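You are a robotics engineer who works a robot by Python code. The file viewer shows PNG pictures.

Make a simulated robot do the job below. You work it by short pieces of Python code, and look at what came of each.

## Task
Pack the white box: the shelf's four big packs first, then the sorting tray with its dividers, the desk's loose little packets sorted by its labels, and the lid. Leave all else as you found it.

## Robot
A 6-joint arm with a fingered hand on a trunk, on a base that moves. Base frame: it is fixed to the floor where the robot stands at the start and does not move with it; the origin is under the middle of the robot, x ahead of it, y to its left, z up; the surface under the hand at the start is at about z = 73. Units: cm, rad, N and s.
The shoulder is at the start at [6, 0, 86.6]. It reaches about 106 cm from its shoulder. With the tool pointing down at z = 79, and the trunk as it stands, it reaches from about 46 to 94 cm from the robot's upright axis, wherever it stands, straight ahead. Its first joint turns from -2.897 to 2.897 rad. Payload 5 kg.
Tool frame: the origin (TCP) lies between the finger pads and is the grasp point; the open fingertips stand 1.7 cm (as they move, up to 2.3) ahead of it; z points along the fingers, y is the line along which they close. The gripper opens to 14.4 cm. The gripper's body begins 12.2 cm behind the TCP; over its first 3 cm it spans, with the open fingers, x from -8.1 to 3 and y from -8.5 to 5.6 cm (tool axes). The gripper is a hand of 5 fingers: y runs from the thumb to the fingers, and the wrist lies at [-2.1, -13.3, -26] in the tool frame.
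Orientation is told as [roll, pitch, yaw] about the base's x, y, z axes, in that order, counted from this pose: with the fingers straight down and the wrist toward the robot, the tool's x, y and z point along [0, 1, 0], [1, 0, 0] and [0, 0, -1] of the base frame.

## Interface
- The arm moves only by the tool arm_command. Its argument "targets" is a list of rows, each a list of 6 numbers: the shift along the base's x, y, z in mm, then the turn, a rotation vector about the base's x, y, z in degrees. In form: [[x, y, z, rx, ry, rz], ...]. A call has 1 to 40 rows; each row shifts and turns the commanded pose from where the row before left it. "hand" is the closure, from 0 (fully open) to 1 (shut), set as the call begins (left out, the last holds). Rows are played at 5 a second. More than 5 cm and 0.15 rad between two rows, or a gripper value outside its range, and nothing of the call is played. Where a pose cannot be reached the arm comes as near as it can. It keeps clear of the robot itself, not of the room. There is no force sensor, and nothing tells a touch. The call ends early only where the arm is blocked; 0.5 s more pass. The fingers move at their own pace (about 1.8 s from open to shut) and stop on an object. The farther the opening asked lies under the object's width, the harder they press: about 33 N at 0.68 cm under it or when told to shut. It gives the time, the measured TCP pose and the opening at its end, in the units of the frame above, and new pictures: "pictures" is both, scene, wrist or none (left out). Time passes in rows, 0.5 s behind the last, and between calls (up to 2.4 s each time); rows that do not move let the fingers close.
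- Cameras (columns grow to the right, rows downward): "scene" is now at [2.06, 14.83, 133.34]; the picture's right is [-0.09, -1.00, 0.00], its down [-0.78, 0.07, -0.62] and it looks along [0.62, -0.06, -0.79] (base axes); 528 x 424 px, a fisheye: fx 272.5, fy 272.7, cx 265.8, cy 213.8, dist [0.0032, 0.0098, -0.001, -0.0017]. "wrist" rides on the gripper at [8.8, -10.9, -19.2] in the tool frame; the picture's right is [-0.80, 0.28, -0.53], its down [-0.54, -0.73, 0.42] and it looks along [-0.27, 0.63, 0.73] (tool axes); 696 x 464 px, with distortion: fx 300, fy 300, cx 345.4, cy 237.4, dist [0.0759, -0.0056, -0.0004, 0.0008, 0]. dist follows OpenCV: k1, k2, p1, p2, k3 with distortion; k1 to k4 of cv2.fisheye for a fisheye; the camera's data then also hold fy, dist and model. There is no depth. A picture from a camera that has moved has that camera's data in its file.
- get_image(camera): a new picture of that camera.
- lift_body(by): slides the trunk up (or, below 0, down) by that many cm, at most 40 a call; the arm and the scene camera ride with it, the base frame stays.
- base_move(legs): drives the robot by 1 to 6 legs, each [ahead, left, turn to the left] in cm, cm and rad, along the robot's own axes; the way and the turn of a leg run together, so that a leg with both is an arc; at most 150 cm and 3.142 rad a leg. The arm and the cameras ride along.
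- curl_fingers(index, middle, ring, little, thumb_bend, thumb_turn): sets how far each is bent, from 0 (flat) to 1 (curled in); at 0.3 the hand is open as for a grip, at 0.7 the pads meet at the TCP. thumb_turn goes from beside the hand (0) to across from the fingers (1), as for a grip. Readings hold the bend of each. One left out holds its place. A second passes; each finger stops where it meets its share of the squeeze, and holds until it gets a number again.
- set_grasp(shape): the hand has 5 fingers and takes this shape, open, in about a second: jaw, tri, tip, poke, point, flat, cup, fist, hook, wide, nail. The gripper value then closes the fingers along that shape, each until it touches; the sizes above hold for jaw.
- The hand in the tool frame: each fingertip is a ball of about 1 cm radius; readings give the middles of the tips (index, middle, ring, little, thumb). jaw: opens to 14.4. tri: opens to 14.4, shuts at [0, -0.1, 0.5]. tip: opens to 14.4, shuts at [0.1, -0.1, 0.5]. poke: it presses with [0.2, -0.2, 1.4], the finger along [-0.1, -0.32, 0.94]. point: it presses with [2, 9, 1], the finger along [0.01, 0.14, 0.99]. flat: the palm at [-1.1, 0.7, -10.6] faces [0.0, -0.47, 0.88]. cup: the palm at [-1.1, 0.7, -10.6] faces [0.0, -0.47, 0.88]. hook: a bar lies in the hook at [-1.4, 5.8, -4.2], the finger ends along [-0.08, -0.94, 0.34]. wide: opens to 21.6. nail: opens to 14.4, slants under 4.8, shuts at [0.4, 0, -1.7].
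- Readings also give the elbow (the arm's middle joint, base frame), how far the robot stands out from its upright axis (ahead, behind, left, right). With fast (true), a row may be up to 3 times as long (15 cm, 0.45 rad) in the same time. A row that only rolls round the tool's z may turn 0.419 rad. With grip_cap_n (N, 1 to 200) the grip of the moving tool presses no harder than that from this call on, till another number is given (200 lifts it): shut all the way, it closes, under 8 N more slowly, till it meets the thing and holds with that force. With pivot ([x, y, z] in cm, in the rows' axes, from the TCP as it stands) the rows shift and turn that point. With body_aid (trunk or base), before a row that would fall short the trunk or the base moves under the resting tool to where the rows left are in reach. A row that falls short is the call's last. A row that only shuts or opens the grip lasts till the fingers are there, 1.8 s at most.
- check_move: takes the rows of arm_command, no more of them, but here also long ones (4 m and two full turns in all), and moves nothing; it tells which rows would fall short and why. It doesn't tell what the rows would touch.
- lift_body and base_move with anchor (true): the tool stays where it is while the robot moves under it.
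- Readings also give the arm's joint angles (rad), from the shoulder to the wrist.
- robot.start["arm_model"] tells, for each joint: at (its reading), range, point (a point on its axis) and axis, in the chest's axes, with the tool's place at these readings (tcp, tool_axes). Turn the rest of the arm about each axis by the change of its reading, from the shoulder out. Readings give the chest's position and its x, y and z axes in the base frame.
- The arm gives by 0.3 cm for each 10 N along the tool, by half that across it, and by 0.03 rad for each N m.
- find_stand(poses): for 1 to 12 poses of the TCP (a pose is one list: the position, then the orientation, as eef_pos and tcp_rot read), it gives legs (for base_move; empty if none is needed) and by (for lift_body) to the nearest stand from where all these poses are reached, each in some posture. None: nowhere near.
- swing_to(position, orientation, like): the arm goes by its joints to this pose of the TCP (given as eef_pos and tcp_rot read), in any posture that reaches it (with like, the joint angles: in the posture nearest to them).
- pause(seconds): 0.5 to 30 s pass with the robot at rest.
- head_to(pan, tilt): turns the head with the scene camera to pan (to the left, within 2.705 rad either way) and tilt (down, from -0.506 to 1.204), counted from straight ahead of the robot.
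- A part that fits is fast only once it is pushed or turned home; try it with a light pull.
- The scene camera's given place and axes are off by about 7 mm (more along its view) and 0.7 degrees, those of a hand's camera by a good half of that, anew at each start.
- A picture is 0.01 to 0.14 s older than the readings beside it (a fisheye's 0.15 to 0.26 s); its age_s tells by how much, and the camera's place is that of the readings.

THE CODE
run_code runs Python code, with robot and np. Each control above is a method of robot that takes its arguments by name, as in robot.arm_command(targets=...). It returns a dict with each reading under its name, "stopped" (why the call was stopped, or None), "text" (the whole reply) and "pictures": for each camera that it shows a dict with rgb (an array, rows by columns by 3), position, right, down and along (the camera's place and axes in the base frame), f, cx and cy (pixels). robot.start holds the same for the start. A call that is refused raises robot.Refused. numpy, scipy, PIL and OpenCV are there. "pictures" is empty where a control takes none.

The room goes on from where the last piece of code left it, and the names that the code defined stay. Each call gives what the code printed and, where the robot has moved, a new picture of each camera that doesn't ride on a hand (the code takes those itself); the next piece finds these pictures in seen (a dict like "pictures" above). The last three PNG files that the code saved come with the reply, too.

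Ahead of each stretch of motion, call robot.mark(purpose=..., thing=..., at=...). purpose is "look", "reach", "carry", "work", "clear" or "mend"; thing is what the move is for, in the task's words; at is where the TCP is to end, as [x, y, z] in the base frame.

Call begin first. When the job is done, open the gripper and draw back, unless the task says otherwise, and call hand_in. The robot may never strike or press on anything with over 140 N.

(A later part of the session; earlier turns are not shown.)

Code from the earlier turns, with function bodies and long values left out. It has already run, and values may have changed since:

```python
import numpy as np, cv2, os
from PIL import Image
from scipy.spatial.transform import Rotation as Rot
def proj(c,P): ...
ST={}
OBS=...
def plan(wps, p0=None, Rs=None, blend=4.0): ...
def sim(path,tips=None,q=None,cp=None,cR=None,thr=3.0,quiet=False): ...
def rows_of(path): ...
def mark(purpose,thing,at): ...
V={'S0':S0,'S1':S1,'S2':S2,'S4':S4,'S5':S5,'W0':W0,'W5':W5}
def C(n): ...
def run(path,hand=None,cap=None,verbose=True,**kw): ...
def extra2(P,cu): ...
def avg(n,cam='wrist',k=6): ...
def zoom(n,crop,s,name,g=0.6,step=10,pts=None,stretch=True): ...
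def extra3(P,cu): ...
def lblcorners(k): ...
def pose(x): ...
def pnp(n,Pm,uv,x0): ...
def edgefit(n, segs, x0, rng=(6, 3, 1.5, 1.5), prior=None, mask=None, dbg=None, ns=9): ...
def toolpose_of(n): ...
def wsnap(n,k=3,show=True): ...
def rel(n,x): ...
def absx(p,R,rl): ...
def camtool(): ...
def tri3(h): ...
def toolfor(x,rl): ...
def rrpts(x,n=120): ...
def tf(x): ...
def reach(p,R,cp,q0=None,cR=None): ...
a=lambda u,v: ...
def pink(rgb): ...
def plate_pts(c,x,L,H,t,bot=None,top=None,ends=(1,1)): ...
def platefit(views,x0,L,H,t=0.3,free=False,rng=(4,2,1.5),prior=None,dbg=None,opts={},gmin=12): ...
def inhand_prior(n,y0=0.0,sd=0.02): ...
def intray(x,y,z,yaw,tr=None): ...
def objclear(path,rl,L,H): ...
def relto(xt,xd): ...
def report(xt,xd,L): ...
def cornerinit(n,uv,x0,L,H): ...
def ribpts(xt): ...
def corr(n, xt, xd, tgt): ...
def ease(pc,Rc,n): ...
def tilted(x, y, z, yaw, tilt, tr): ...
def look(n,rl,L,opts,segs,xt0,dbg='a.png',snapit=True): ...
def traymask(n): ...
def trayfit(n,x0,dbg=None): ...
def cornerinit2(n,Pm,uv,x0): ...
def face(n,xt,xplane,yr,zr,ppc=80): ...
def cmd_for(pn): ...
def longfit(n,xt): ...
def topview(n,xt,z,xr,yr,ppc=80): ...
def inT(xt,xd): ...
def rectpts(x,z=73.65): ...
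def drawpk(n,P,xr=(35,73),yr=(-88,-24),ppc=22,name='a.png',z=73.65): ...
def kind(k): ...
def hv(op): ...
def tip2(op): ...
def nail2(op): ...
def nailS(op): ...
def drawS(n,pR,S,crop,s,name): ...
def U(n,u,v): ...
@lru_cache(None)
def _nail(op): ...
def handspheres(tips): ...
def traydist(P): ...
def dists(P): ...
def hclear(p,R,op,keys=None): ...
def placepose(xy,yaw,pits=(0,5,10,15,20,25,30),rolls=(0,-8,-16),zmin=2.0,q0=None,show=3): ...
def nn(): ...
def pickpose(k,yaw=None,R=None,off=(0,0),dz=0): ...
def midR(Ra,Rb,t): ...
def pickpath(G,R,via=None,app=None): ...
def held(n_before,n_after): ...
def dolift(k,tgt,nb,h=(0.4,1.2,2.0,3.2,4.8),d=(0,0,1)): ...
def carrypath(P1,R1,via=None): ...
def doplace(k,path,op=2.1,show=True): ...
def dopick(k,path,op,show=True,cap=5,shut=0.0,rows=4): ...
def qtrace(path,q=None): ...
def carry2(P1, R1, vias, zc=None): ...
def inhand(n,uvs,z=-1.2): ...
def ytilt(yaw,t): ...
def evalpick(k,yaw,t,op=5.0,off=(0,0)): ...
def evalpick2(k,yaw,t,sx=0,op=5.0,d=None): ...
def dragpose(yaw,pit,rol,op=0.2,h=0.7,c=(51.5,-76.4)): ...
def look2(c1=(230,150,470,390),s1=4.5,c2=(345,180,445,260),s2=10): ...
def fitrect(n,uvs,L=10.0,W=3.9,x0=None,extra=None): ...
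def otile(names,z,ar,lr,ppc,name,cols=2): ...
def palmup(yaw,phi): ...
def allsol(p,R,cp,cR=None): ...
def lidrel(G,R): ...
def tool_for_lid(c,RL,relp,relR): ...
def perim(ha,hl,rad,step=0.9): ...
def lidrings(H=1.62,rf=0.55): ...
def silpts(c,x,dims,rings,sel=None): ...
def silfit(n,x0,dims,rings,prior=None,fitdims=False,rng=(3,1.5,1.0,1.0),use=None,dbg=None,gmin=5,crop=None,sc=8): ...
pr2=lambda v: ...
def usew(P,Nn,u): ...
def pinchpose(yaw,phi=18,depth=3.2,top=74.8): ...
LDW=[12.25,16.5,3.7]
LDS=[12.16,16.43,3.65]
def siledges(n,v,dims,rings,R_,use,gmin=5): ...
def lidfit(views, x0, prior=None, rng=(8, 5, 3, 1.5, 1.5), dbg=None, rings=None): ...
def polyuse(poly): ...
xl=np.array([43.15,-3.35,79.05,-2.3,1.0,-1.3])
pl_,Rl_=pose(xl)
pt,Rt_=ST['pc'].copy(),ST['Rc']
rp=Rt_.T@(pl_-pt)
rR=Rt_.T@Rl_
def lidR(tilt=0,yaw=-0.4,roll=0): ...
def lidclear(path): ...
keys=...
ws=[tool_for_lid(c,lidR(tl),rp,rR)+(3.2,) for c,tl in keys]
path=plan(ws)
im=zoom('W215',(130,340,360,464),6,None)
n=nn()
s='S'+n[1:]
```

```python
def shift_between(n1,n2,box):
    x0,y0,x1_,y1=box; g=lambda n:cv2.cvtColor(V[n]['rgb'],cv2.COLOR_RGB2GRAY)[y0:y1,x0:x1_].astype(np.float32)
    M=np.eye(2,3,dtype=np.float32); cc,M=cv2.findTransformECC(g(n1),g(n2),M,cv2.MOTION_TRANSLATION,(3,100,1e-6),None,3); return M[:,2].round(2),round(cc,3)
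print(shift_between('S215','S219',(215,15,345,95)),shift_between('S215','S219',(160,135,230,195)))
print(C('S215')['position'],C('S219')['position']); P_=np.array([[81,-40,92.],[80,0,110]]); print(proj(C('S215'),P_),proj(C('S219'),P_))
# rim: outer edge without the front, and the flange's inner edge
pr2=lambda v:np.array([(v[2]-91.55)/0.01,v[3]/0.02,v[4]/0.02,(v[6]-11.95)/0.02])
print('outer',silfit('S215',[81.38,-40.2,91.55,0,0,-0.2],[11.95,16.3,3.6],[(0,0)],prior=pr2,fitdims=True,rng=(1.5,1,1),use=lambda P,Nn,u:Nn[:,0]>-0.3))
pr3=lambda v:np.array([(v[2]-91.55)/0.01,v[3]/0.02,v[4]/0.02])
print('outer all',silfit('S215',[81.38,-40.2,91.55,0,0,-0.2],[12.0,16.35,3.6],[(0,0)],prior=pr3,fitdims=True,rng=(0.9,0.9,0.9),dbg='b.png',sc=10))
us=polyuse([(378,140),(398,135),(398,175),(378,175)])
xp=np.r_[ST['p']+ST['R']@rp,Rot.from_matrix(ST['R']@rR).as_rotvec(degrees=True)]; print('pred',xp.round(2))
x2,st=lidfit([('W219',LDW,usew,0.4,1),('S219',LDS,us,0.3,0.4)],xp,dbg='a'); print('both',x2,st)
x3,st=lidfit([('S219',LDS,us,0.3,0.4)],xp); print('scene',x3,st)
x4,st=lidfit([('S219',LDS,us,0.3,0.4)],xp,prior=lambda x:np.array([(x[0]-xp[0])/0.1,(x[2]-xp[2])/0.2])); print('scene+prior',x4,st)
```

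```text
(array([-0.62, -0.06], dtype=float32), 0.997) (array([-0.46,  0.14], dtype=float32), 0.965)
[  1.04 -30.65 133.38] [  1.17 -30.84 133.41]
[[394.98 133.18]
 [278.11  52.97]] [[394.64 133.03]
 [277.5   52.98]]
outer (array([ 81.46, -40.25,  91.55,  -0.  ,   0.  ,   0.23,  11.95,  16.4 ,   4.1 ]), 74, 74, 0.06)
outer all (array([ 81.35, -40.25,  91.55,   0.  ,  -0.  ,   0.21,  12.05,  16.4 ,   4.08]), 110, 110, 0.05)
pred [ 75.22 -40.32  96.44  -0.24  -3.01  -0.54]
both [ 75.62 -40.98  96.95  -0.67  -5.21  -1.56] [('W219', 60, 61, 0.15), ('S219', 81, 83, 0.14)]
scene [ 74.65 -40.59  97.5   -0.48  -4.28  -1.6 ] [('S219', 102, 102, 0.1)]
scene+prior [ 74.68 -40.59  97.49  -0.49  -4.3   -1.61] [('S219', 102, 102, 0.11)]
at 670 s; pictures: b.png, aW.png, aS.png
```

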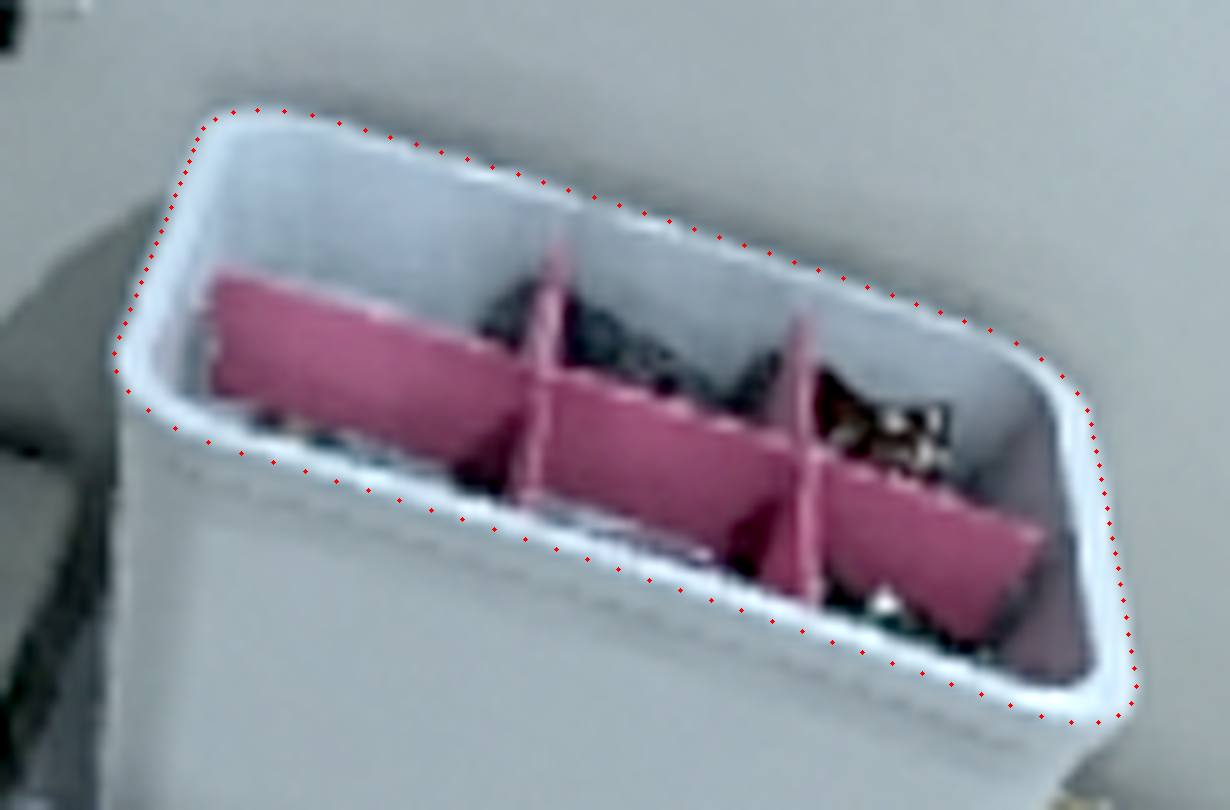

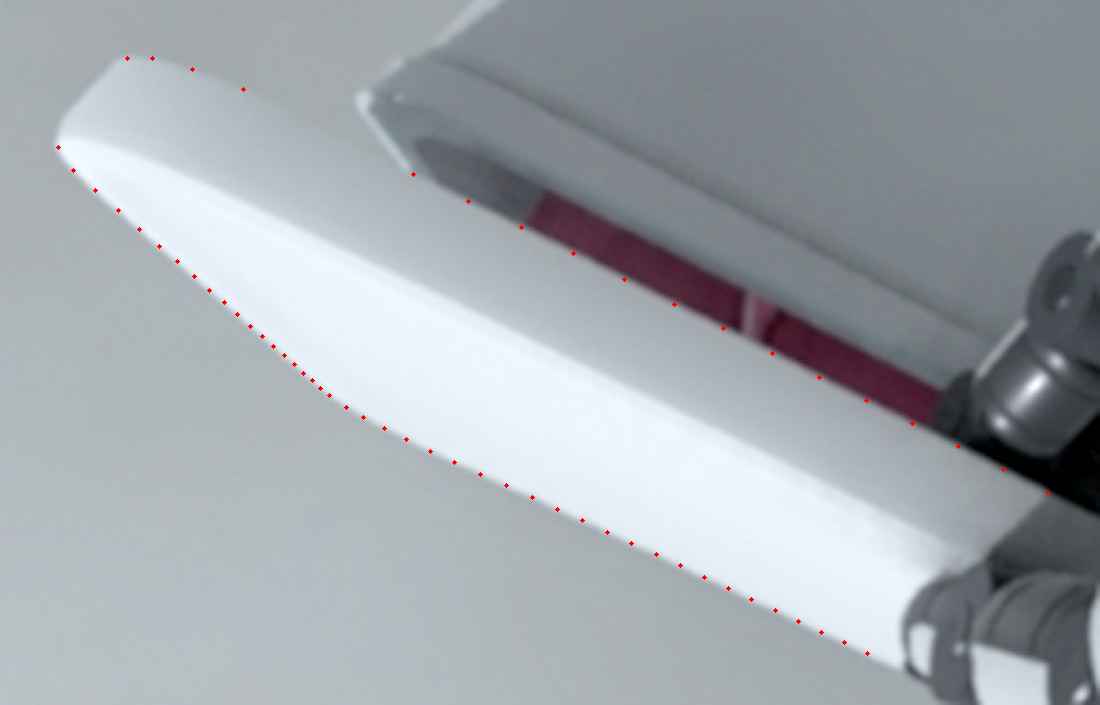

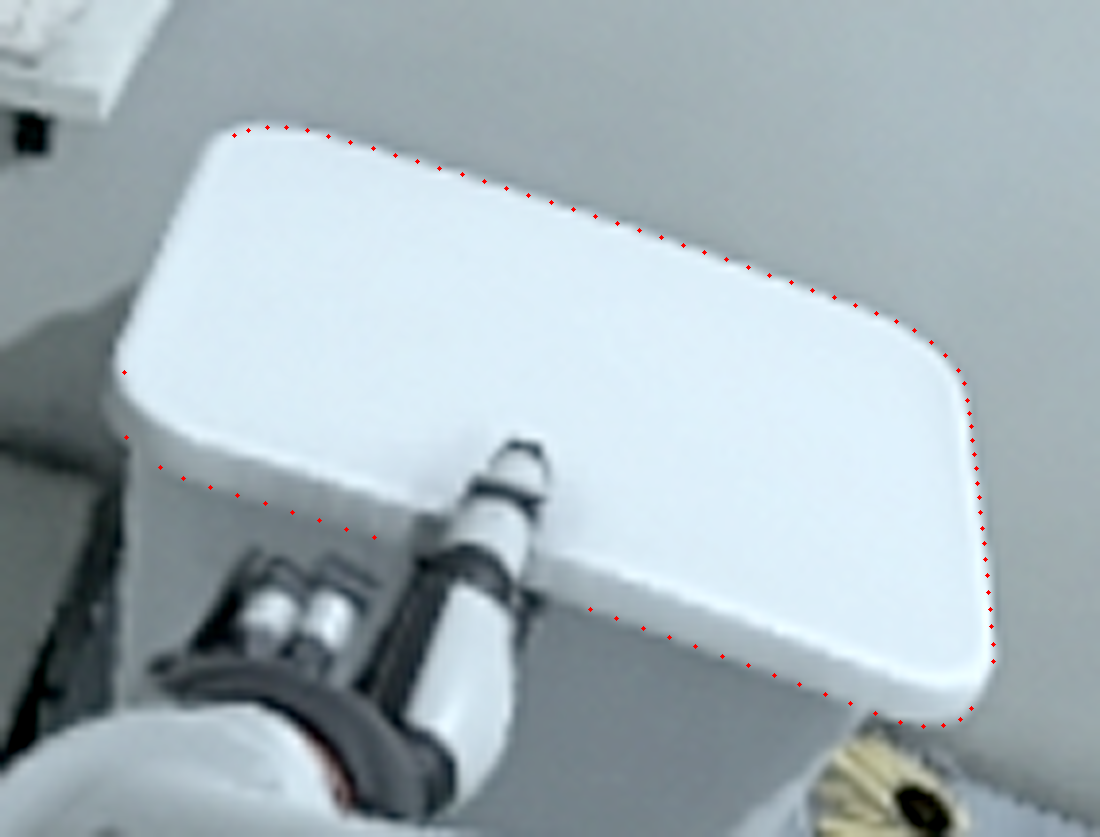

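```python
import inspect
print(OBS)
n=nn(); print(n)
avg('S220','scene',6); zoom('S220',(290,70,490,240),6,'s.png')
Image.fromarray(cv2.resize(V['S220']['rgb'],None,fx=2,fy=2)).save('sfull.png')
avg('W220','wrist',4); Image.fromarray(cv2.resize(V['W220']['rgb'],None,fx=1.6,fy=1.6)).save('w.png')
```

```text
{'shelfL': ((63.4, 93.6), (-104.0, -102.7), (73, 132.7)), 'shelfR': ((63.4, 93.6), (-142.8, -141.5), (73, 132.7)), 'shelfM': ((63.4, 93.6), (-142, -103), (102.0, 103.3)), 'shelfT': ((63.4, 93.6), (-142, -103), (131.3, 132.7)), 'shelfB': ((63.4, 93.6), (-142, -103), (73, 74.35)), 'shelfBack': ((93.2, 95), (-142, -103), (73, 133)), 'desk': ((33.5, 94), (-142.5, -23), (69, 73.1)), 'wall': ((94.2, 110), (-250, 100), (0, 250)), 'tub1': ((40, 57.5), (-105.3, -80.7), (73, 77.6)), 'cart': ((37.2, 93), (-21.4, 33.5), (70, 72.9)), 'ledge': ((74, 95), (-21.5, 30), (100.5, 103)), 'sheet1': ((74.5, 95), (-19, 28), (103, 110)), 'sheet2': ((78, 95), (-19, 28), (110, 118)), 'sheet3': ((82.5, 95), (-19, 28), (118, 130)), 'brk': ((77, 94), (-16.5, -13.5), (99.8, 100.5)), 'rack': ((50.5, 66.5), (15.3, 29), (73, 76))}
W220
at 670 s; pictures: s.png, sfull.png, w.png
```

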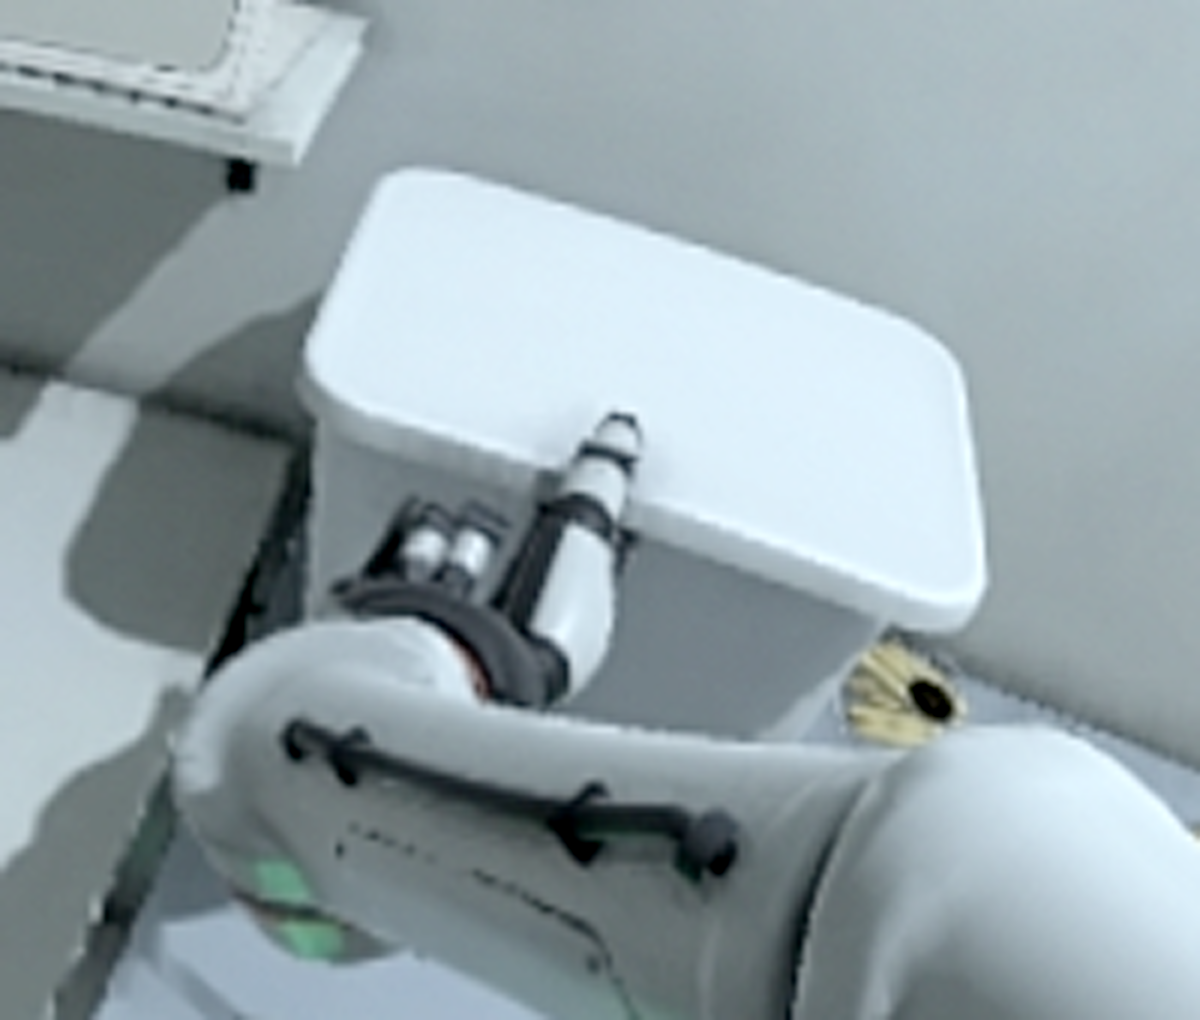

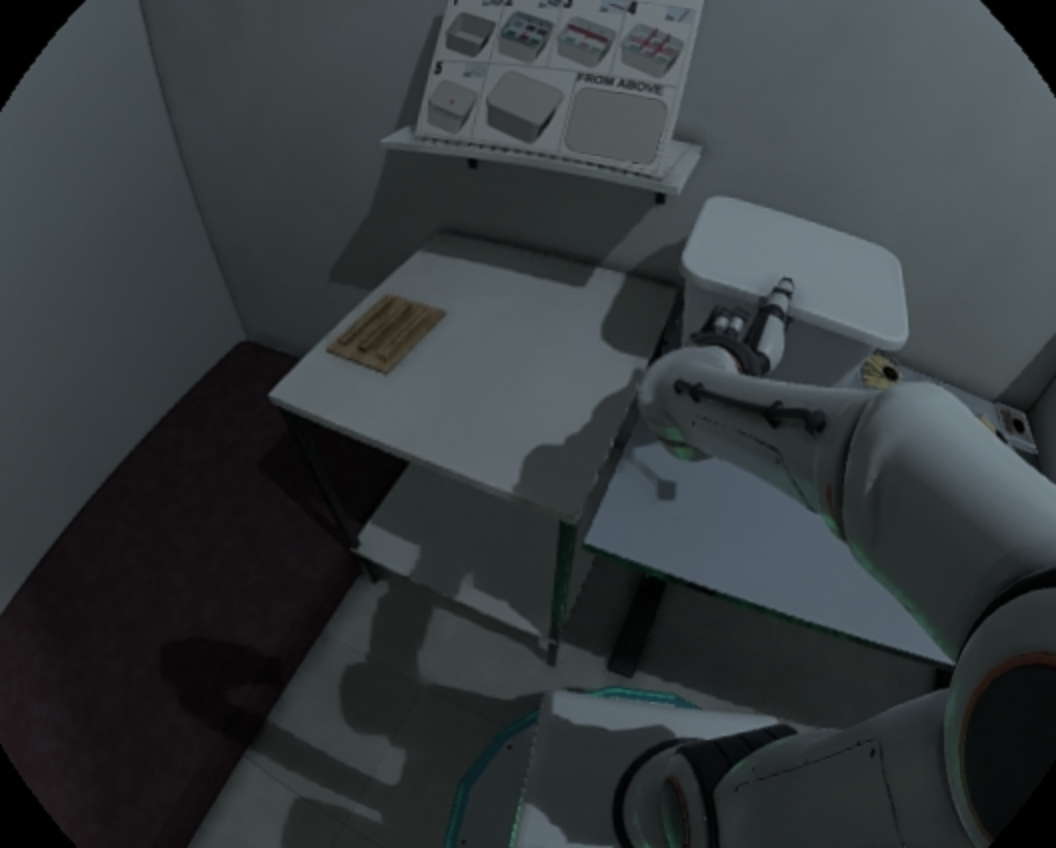

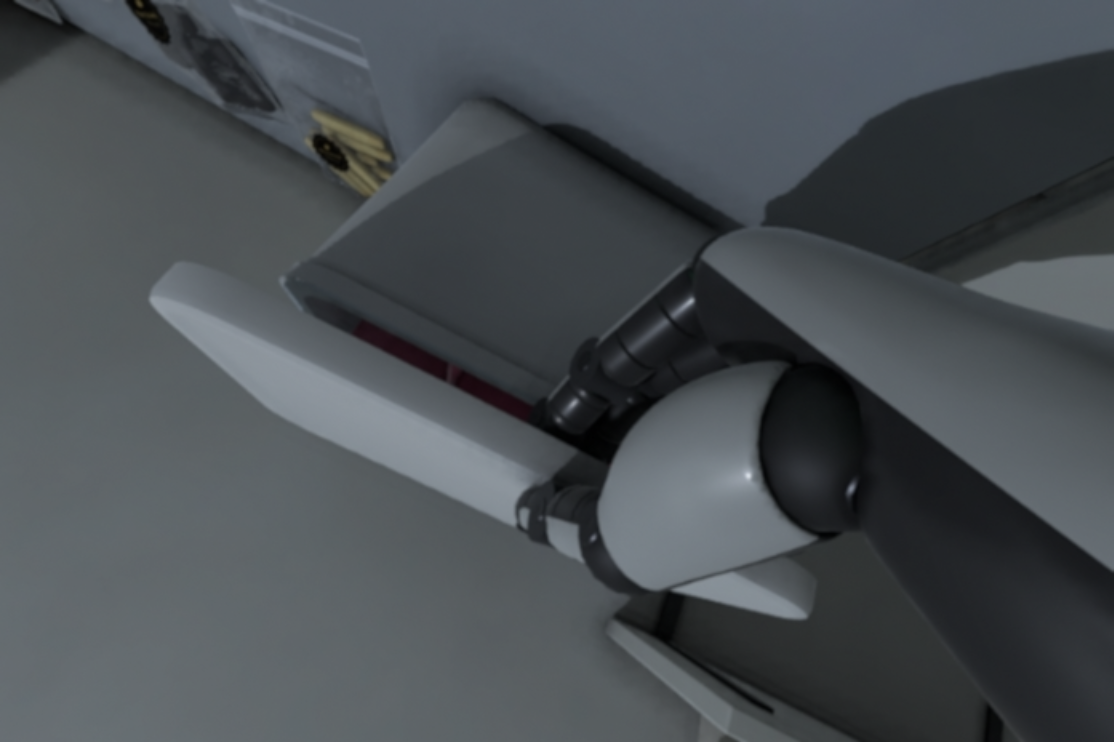

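```python
su=polyuse([(372,148),(385,135),(402,135),(402,175),(372,175)])
x,st=lidfit([('S220',LDS,su,0.3,0.5)],[74.65,-40.59,97.5,-0.48,-4.3,-1.6],rng=(3,2,2),dbg='d'); print(x,st)
for dm in ([12.3,16.55,3.7],[12.4,16.65,3.7]):
    x2,st=lidfit([('S220',dm,su,0.3,0.5)],x,rng=(3,2,2)); print(dm,x2,st)
c0=ST['pc']+ST['Rc']@rp; RL0=ST['Rc']@rR; print(c0,Rot.from_matrix(RL0).as_rotvec(degrees=True))
```

```text
[ 74.65 -40.59  97.5   -0.49  -4.3   -1.58] [('S220', 99, 99, 0.1)]
[12.3, 16.55, 3.7] [ 75.19 -40.66  97.23  -0.5   -4.18  -1.6 ] [('S220', 99, 99, 0.1)]
[12.4, 16.65, 3.7] [ 75.65 -40.72  97.    -0.5   -4.13  -1.61] [('S220', 99, 99, 0.1)]
[ 75.3 -40.2  96.6] [-0.01 -3.   -0.4 ]
at 670 s; pictures: dS.png
```

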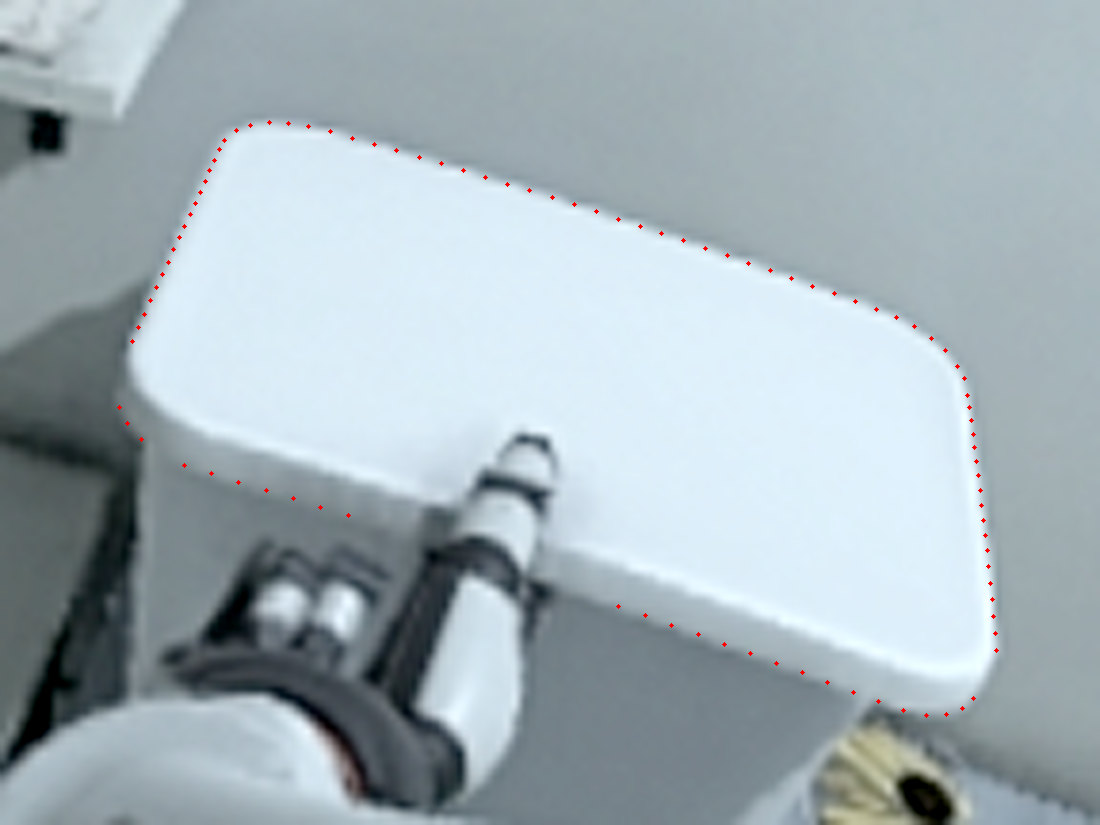

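```python
RL=lidR(3.6,1.35,0.3); cpre=np.array([76.5,-39.8,94.3])
p1,R1=tool_for_lid(cpre,RL,rp,rR); print(p1)
path=plan([(p1,R1,1.2)])
sim(path); lidclear(path)
print((p1+ST['tips']@R1.T).round(2))
mark('carry','the lid',p1-np.array([0,0,1.8]))
run(path)
avg('S221','scene',6); avg('W221','wrist',4)
c0=ST['pc']+ST['Rc']@rp; RL0=ST['Rc']@rR; x0=np.r_[c0,Rot.from_matrix(RL0).as_rotvec(degrees=True)]; print(x0)
su=polyuse([(372,152),(385,139),(404,139),(404,179),(372,179)])
LD2=[12.3,16.55,3.7]
x,st=lidfit([('S221',LD2,su,0.3,0.5)],x0+np.array([0,-0.46,0.6,-0.4,-1.1,-1.2]),rng=(5,3,2,2),dbg='d'); print(x,st)
Image.fromarray(cv2.resize(((V['W221']['rgb']/255.)**0.7*255).astype(np.uint8),None,fx=2,fy=2,interpolation=cv2.INTER_CUBIC)).save('w.png')
```

```text
[ 66.68 -38.12  93.23]
rows 5 ikerr 0.00 qend [-0.26 -0.07  2.42 -2.37  0.85 -0.83] margin [2.57 1.33 0.15 0.49 2.01 2.02] maxdq 0.05 min|q6| 0.85
   close: [((1.0, 4), ('box', 'tip1')), ((1.1, 4), ('tray', 'tip1')), ((1.3, 4), ('box', 'tip0')), ((1.3, 4), ('tray', 'f1')), ((1.4, 4), ('box', 'f1')), ((1.5, 4), ('tray', 'tip0')), ((1.6, 4), ('tray', 'f0')), ((1.7, 4), ('box', 'f0')), ((2.9, 4), ('box', 'tip4'))]
   lid: [((0.1, 4), 'box'), ((0.5, 4), 'tray'), ((2.3, 4), 'div'), ((4.3, 0), 'ledge'), ((5.1, 4), 'wall')]
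[[ 67.29 -39.49  92.75]
 [ 67.61 -37.01  92.62]
 [ 58.54 -32.97  90.54]
 [ 58.02 -31.31  90.44]
 [ 66.58 -38.29  94.53]]
t 671.0 stopped None | cmd [ 66.68 -38.12  93.23] meas-cmd [-0.05 -0.14 -0.1 ] fk-cmd [-0.01 -0.05 -0.06] rot err deg [ 0.15 -0.01 -0.23]
  open 0.0 tri bend [0.7, 0.7, 1.0, 1.0, 0.69, 1.0] tips [[1.28, 0.69, 0.61], [-1.21, 0.91, 0.43], [-3.63, -0.62, -9.3], [-5.17, -0.73, -10.09], [0.1, -1.24, 0.42]]
  q [-0.26, -0.073, 0.0, 2.417, -2.372, 0.85, -0.827] chest [  2.64 -47.97  86.23] head 0.498
[ 76.5  -39.8   94.3    0.34  -3.6    1.36]
[ 76.37 -40.26  95.01   0.2   -4.68  -0.26] [('S221', 97, 97, 0.11)]
at 671 s; pictures: scene, dS.png, w.png
```

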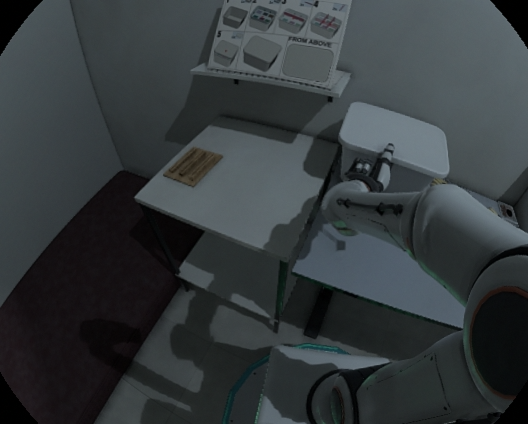

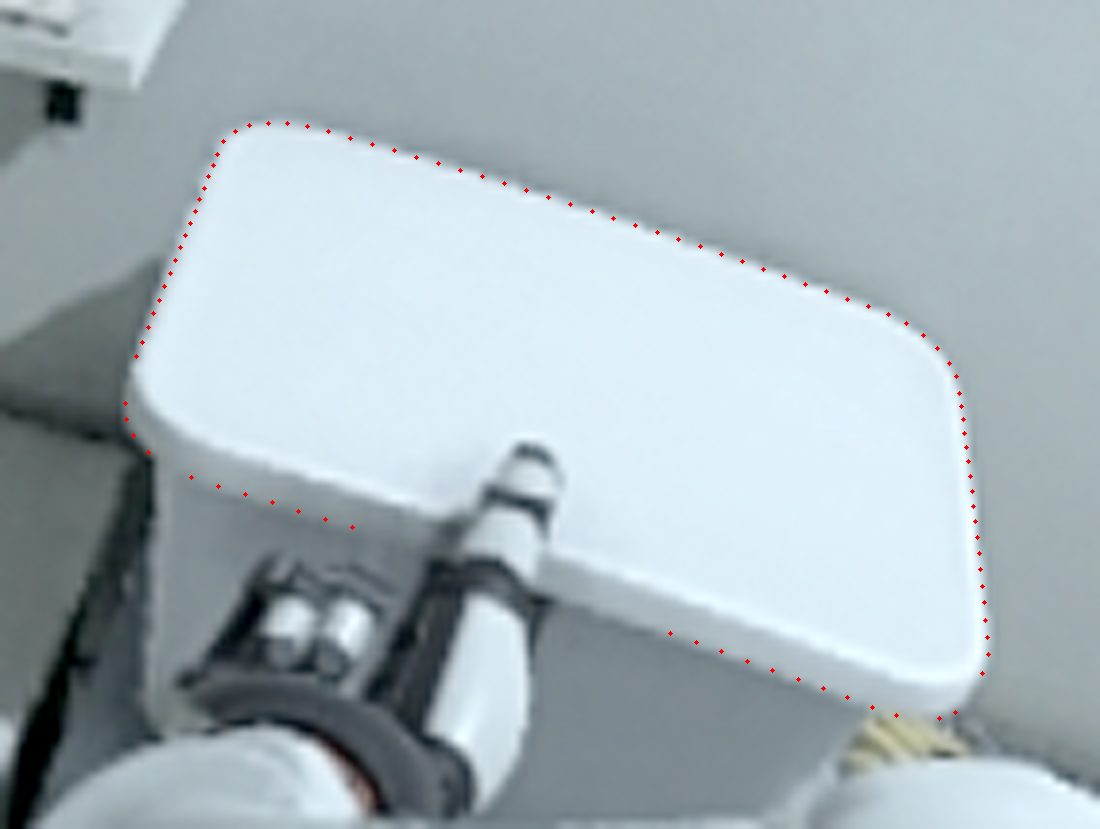

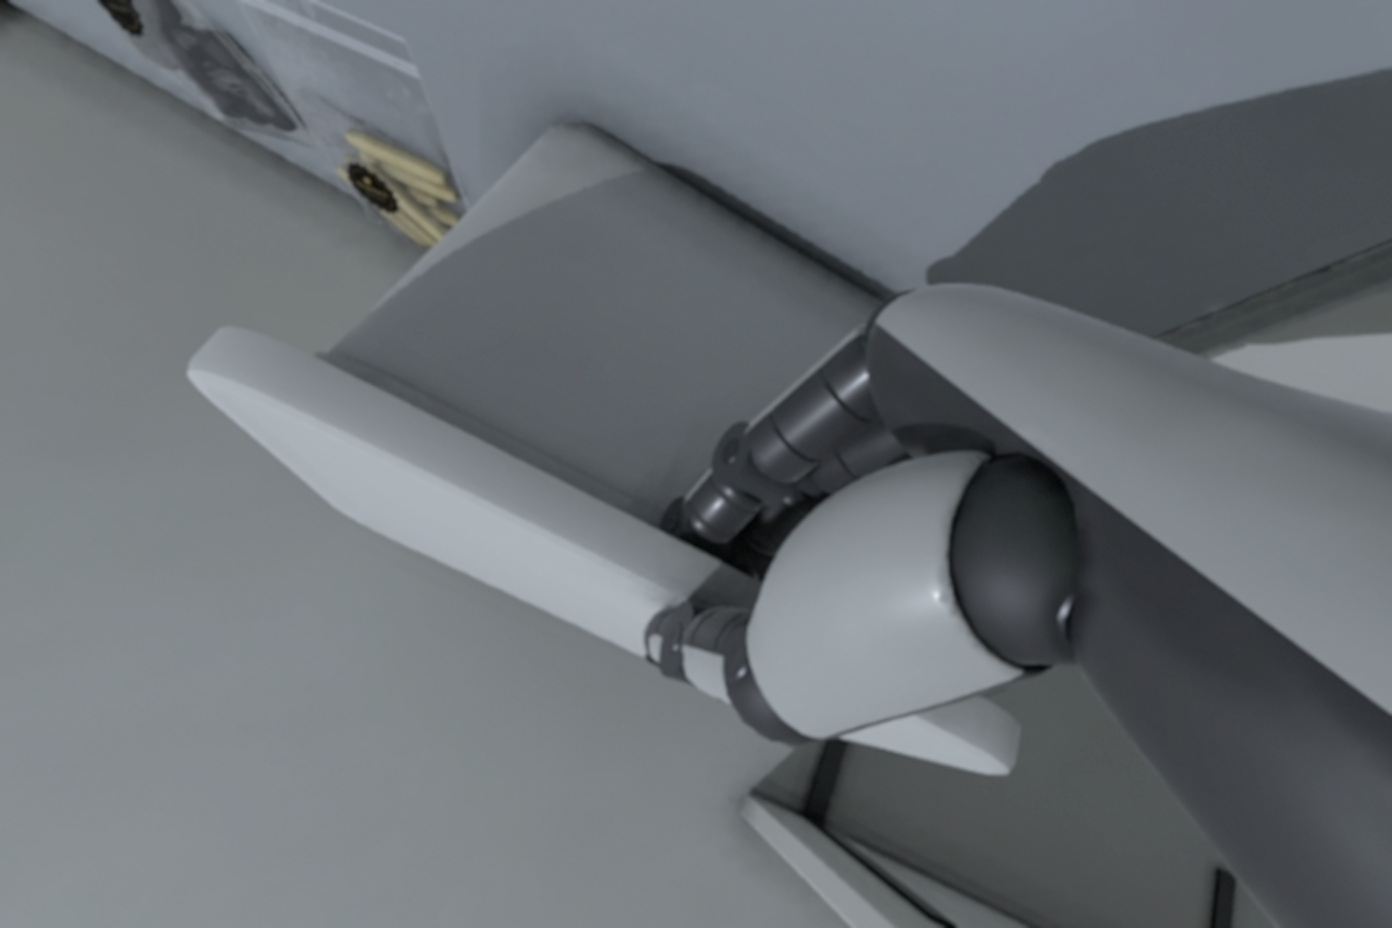

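```python
RL=lidR(4.4,1.8,0.2); cl=np.array([76.7,-39.75,92.5])
p1,R1=tool_for_lid(cl,RL,rp,rR); print(p1)
path=plan([(p1,R1,0.6)])
sim(path)
print((p1+ST['tips']@R1.T).round(2))
run(path)
avg('S222','scene',6); avg('W222','wrist',4)
c0=ST['pc']+ST['Rc']@rp; RL0=ST['Rc']@rR; x0=np.r_[c0,Rot.from_matrix(RL0).as_rotvec(degrees=True)]; print(x0)
su=polyuse([(370,156),(383,143),(404,143),(404,183),(370,183)])
x,st=lidfit([('S222',LD2,su,0.3,0.5)],x0+np.array([-0.1,-0.46,0.7,-0.2,-1.1,-1.6]),rng=(5,3,2,2),dbg='d'); print(x,st)
Image.fromarray(cv2.resize(((V['W222']['rgb']/255.)**0.7*255).astype(np.uint8),None,fx=2,fy=2,interpolation=cv2.INTER_CUBIC)).save('w.png')
```

```text
[ 66.88 -38.15  91.29]
rows 6 ikerr 0.00 qend [-0.25 -0.02  2.43 -2.48  0.9  -0.74] margin [2.6  1.39 0.13 0.38 1.96 2.17] maxdq 0.03 min|q6| 0.85
   close: [((0.6, 5), ('tray', 'tip1')), ((0.7, 2), ('box', 'tip1')), ((0.9, 5), ('tray', 'tip0')), ((1.0, 5), ('box', 'tip0')), ((1.1, 5), ('tray', 'f1')), ((1.3, 2), ('box', 'f1')), ((1.4, 4), ('tray', 'f0')), ((1.7, 5), ('box', 'f0')), ((1.8, 5), ('box', 'tip4')), ((1.9, 5), ('tray', 'tip4'))]
[[ 67.51 -39.51  90.82]
 [ 67.81 -37.03  90.69]
 [ 58.74 -33.06  88.48]
 [ 58.21 -31.41  88.37]
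 [ 66.76 -38.31  92.59]]
t 672.5 stopped None | cmd [ 66.88 -38.15  91.29] meas-cmd [ 0.02 -0.02 -0.19] fk-cmd [ 0.04 -0.04 -0.03] rot err deg [ 0.16  0.22 -0.11]
  open 0.0 tri bend [0.7, 0.7, 1.0, 1.0, 0.69, 1.0] tips [[1.28, 0.69, 0.61], [-1.21, 0.91, 0.43], [-3.63, -0.62, -9.3], [-5.17, -0.73, -10.09], [0.1, -1.24, 0.42]]
  q [-0.25, -0.021, 0.0, 2.433, -2.477, 0.895, -0.74] chest [  2.64 -47.97  86.23] head 0.498
[ 76.7  -39.75  92.5    0.27  -4.4    1.81]
[ 76.57 -40.17  93.15   0.29  -5.     0.62] [('S222', 96, 97, 0.09)]
at 673 s; pictures: scene, dS.png, w.png
```

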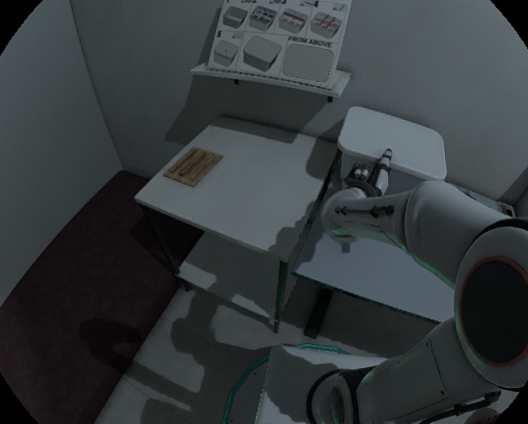

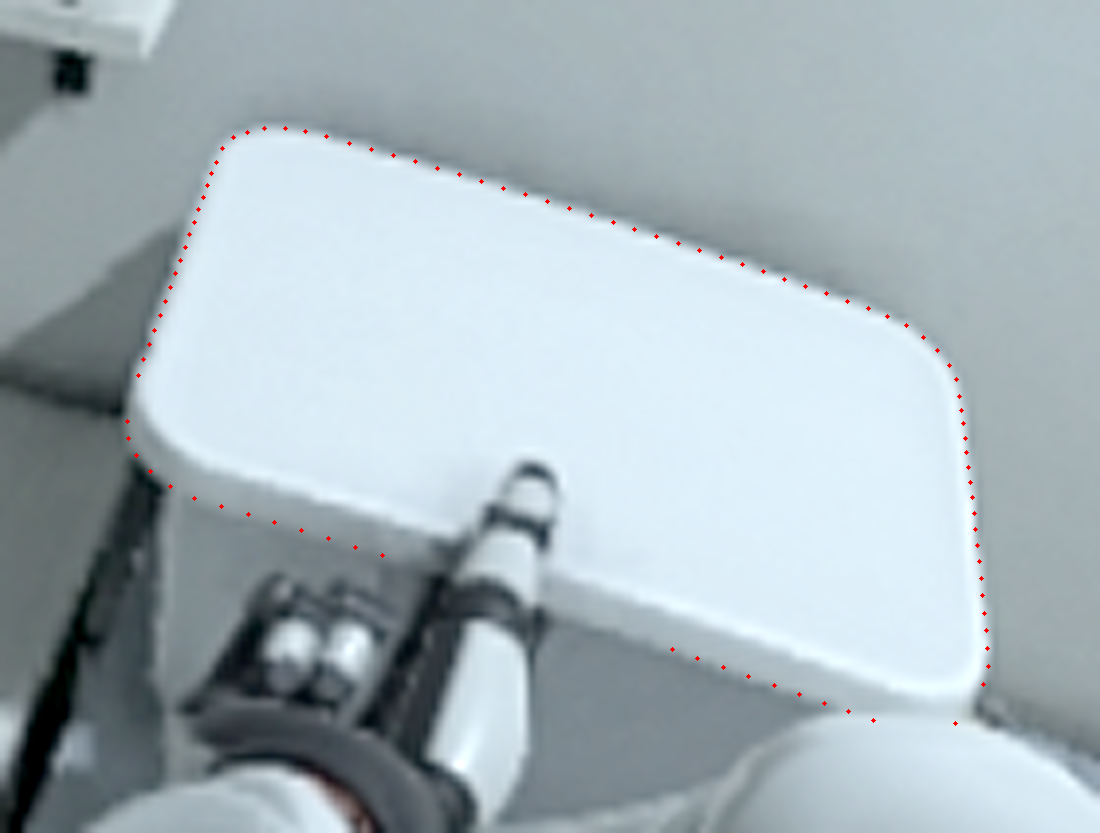

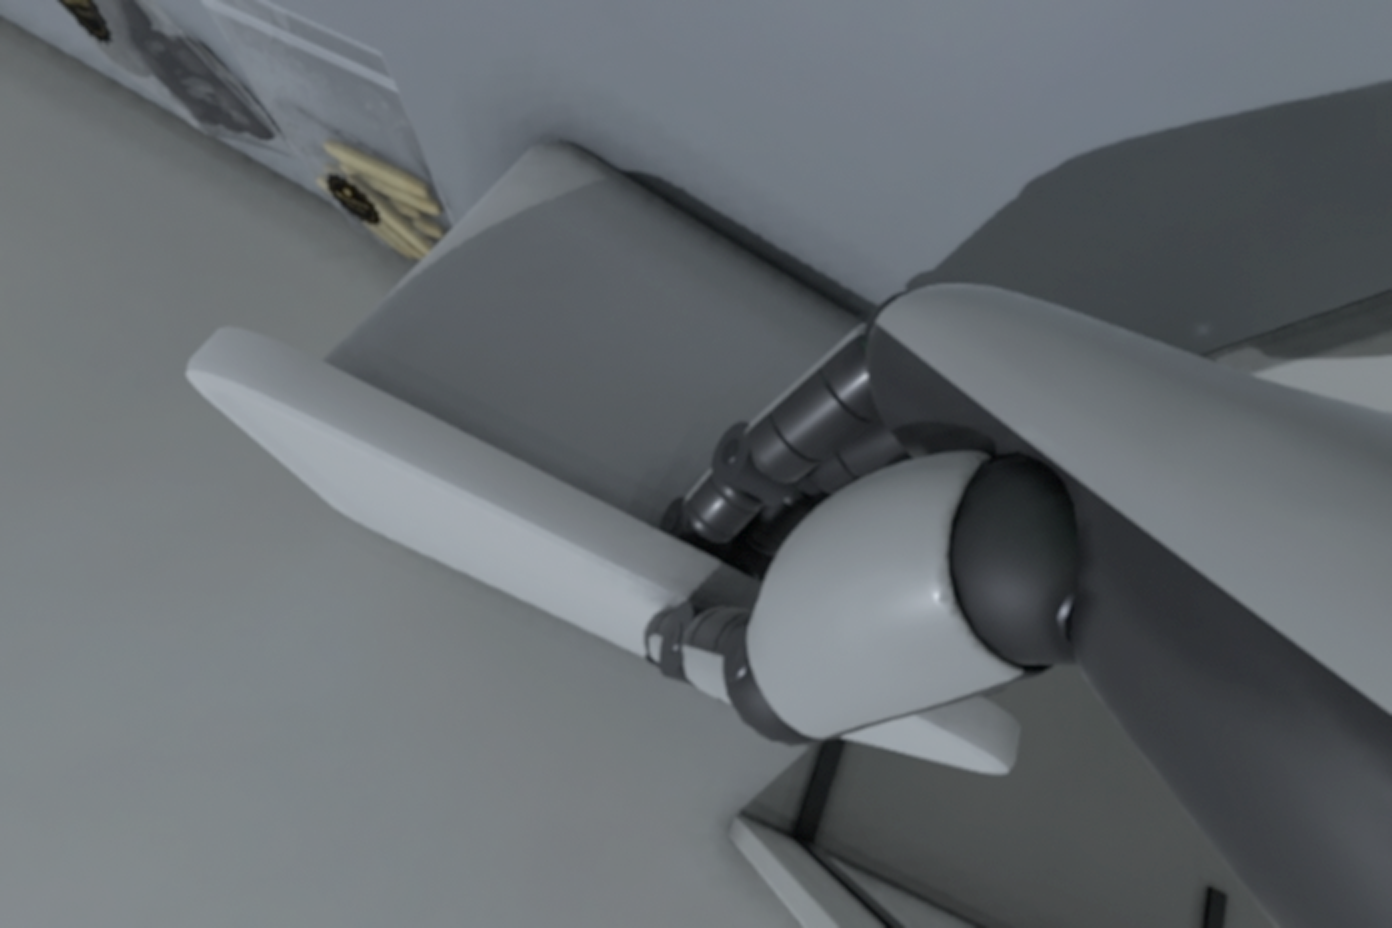

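```python
def zface(n,a,lr,zr,ppc=30):
    c=C(n); L=np.arange(lr[1],lr[0],-1/ppc); Z=np.arange(zr[1],zr[0],-1/ppc); LL,ZZ=np.meshgrid(L,Z)
    u=proj(c,np.c_[np.full(LL.size,a),LL.ravel(),ZZ.ravel()]).reshape(*LL.shape,2).astype(np.float32)
    im=cv2.remap(c['rgb'],u[...,0],u[...,1],cv2.INTER_CUBIC); return im,L,Z
for n,a in [('W220',69.4),('W221',69.4),('W221',64.3),('W222',64.45)]:
    im,L,Z=zface(n,a,(-52,-46),(86,99)); prof=im.astype(float).mean((1,2)); g=np.gradient(cv2.GaussianBlur(prof[:,None],(0,0),2)[:,0])
    pk=[i for i in range(2,len(g)-2) if abs(g[i])>0.12 and abs(g[i])>=np.abs(g[i-2:i+3]).max()]
    print(n,a,[(round(Z[i],2),round(g[i],2)) for i in pk])
d=np.abs(V['W222']['rgb'].astype(float)-V['W221']['rgb'].astype(float)).mean(2)
Image.fromarray(cv2.resize((d*8).clip(0,255).astype(np.uint8),None,fx=2,fy=2)).save('d.png')
for n in ['W220','W221','W222']:
    c=C(n); 
    x0=np.r_[c['position'][:0]] if False else None
print(ST['r']['text'])
```

```text
W220 69.4 [(np.float64(98.9), np.float64(-0.19)), (np.float64(98.4), np.float64(-0.25)), (np.float64(98.1), np.float64(7.0)), (np.float64(97.67), np.float64(0.23)), (np.float64(97.2), np.float64(0.16)), (np.float64(96.83), np.float64(0.16)), (np.float64(96.37), np.float64(0.15)), (np.float64(95.6), np.float64(0.13)), (np.float64(95.37), np.float64(-0.99)), (np.float64(95.03), np.float64(-4.66)), (np.float64(94.2), np.float64(-0.31)), (np.float64(93.83), np.float64(-0.34)), (np.float64(93.33), np.float64(-0.36)), (np.float64(92.8), np.float64(-7.9)), (np.float64(92.4), np.float64(-0.18)), (np.float64(92.17), np.float64(-0.14)), (np.float64(91.73), np.float64(3.22)), (np.float64(90.07), np.float64(-1.73)), (np.float64(89.8), np.float64(0.76)), (np.float64(89.57), np.float64(0.61))]
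W221 69.4 [(np.float64(96.37), np.float64(-0.21)), (np.float64(95.87), np.float64(-0.31)), (np.float64(95.53), np.float64(6.47)), (np.float64(94.73), np.float64(0.15)), (np.float64(94.43), np.float64(0.15)), (np.float64(93.27), np.float64(0.14)), (np.float64(93.03), np.float64(-0.99)), (np.float64(92.73), np.float64(-4.39)), (np.float64(92.0), np.float64(-0.41)), (np.float64(91.73), np.float64(-0.39)), (np.float64(91.47), np.float64(-0.37)), (np.float64(91.07), np.float64(-0.38)), (np.float64(90.67), np.float64(-5.75)), (np.float64(90.3), np.float64(0.29)), (np.float64(90.07), np.float64(-0.55)), (np.float64(89.83), np.float64(0.89)), (np.float64(88.6), np.float64(0.13))]
W221 64.3 [(np.float64(96.17), np.float64(-0.19)), (np.float64(95.8), np.float64(-0.24)), (np.float64(95.5), np.float64(4.99)), (np.float64(93.7), np.float64(0.16)), (np.float64(93.27), np.float64(-4.88)), (np.float64(92.23), np.float64(-0.45)), (np.float64(91.63), np.float64(-6.47)), (np.float64(91.33), np.float64(0.28)), (np.float64(91.17), np.float64(-0.49)), (np.float64(90.97), np.float64(1.07)), (np.float64(89.97), np.float64(0.17)), (np.float64(87.63), np.float64(0.15)), (np.float64(86.53), np.float64(0.13)), (np.float64(86.2), np.float64(0.22))]
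W222 64.45 [(np.float64(94.3), np.float64(-0.21)), (np.float64(93.93), np.float64(-0.37)), (np.float64(93.63), np.float64(5.07)), (np.float64(92.63), np.float64(0.21)), (np.float64(91.87), np.float64(0.17)), (np.float64(91.43), np.float64(-4.64)), (np.float64(90.47), np.float64(-0.44)), (np.float64(89.77), np.float64(-5.89)), (np.float64(89.3), np.float64(0.57)), (np.float64(88.63), np.float64(0.46))]
clock: 672.5
eef_pos: [74.96, -17.73, 91.1]
tcp_rot: [-2.98, 1.172, 0.282]
opening: 0.0
shape: tri
bend: [0.7, 0.7, 1.0, 1.0, 0.69, 1.0]
fingertips: [[1.28, 0.69, 0.61], [-1.21, 0.91, 0.43], [-3.63, -0.62, -9.3], [-5.17, -0.73, -10.09], [0.1, -1.24, 0.42]]
joint angles: [-0.25, -0.021, 0.0, 2.433, -2.477, 0.895, -0.74]
elbow: [23.92, -40.61, 121.83]
joints allow a turn about the tool's z of: [0.175, -1.745]
trunk travel left (down, up): [-27.2, 31.8]
robot x, y, heading: [15.9, -45.41, 0.498]
stands out: [67.8, 31.9, 31.9, 31.9]
chest position: [16.08, -45.27, 86.23]
chest axes: [[0.8787, 0.4773, -0.0007], [-0.4773, 0.8787, -0.0005], [0.0003, 0.0008, 1.0]]
head pan, tilt: [0.202, 0.85]
at 673 s; pictures: d.png
```

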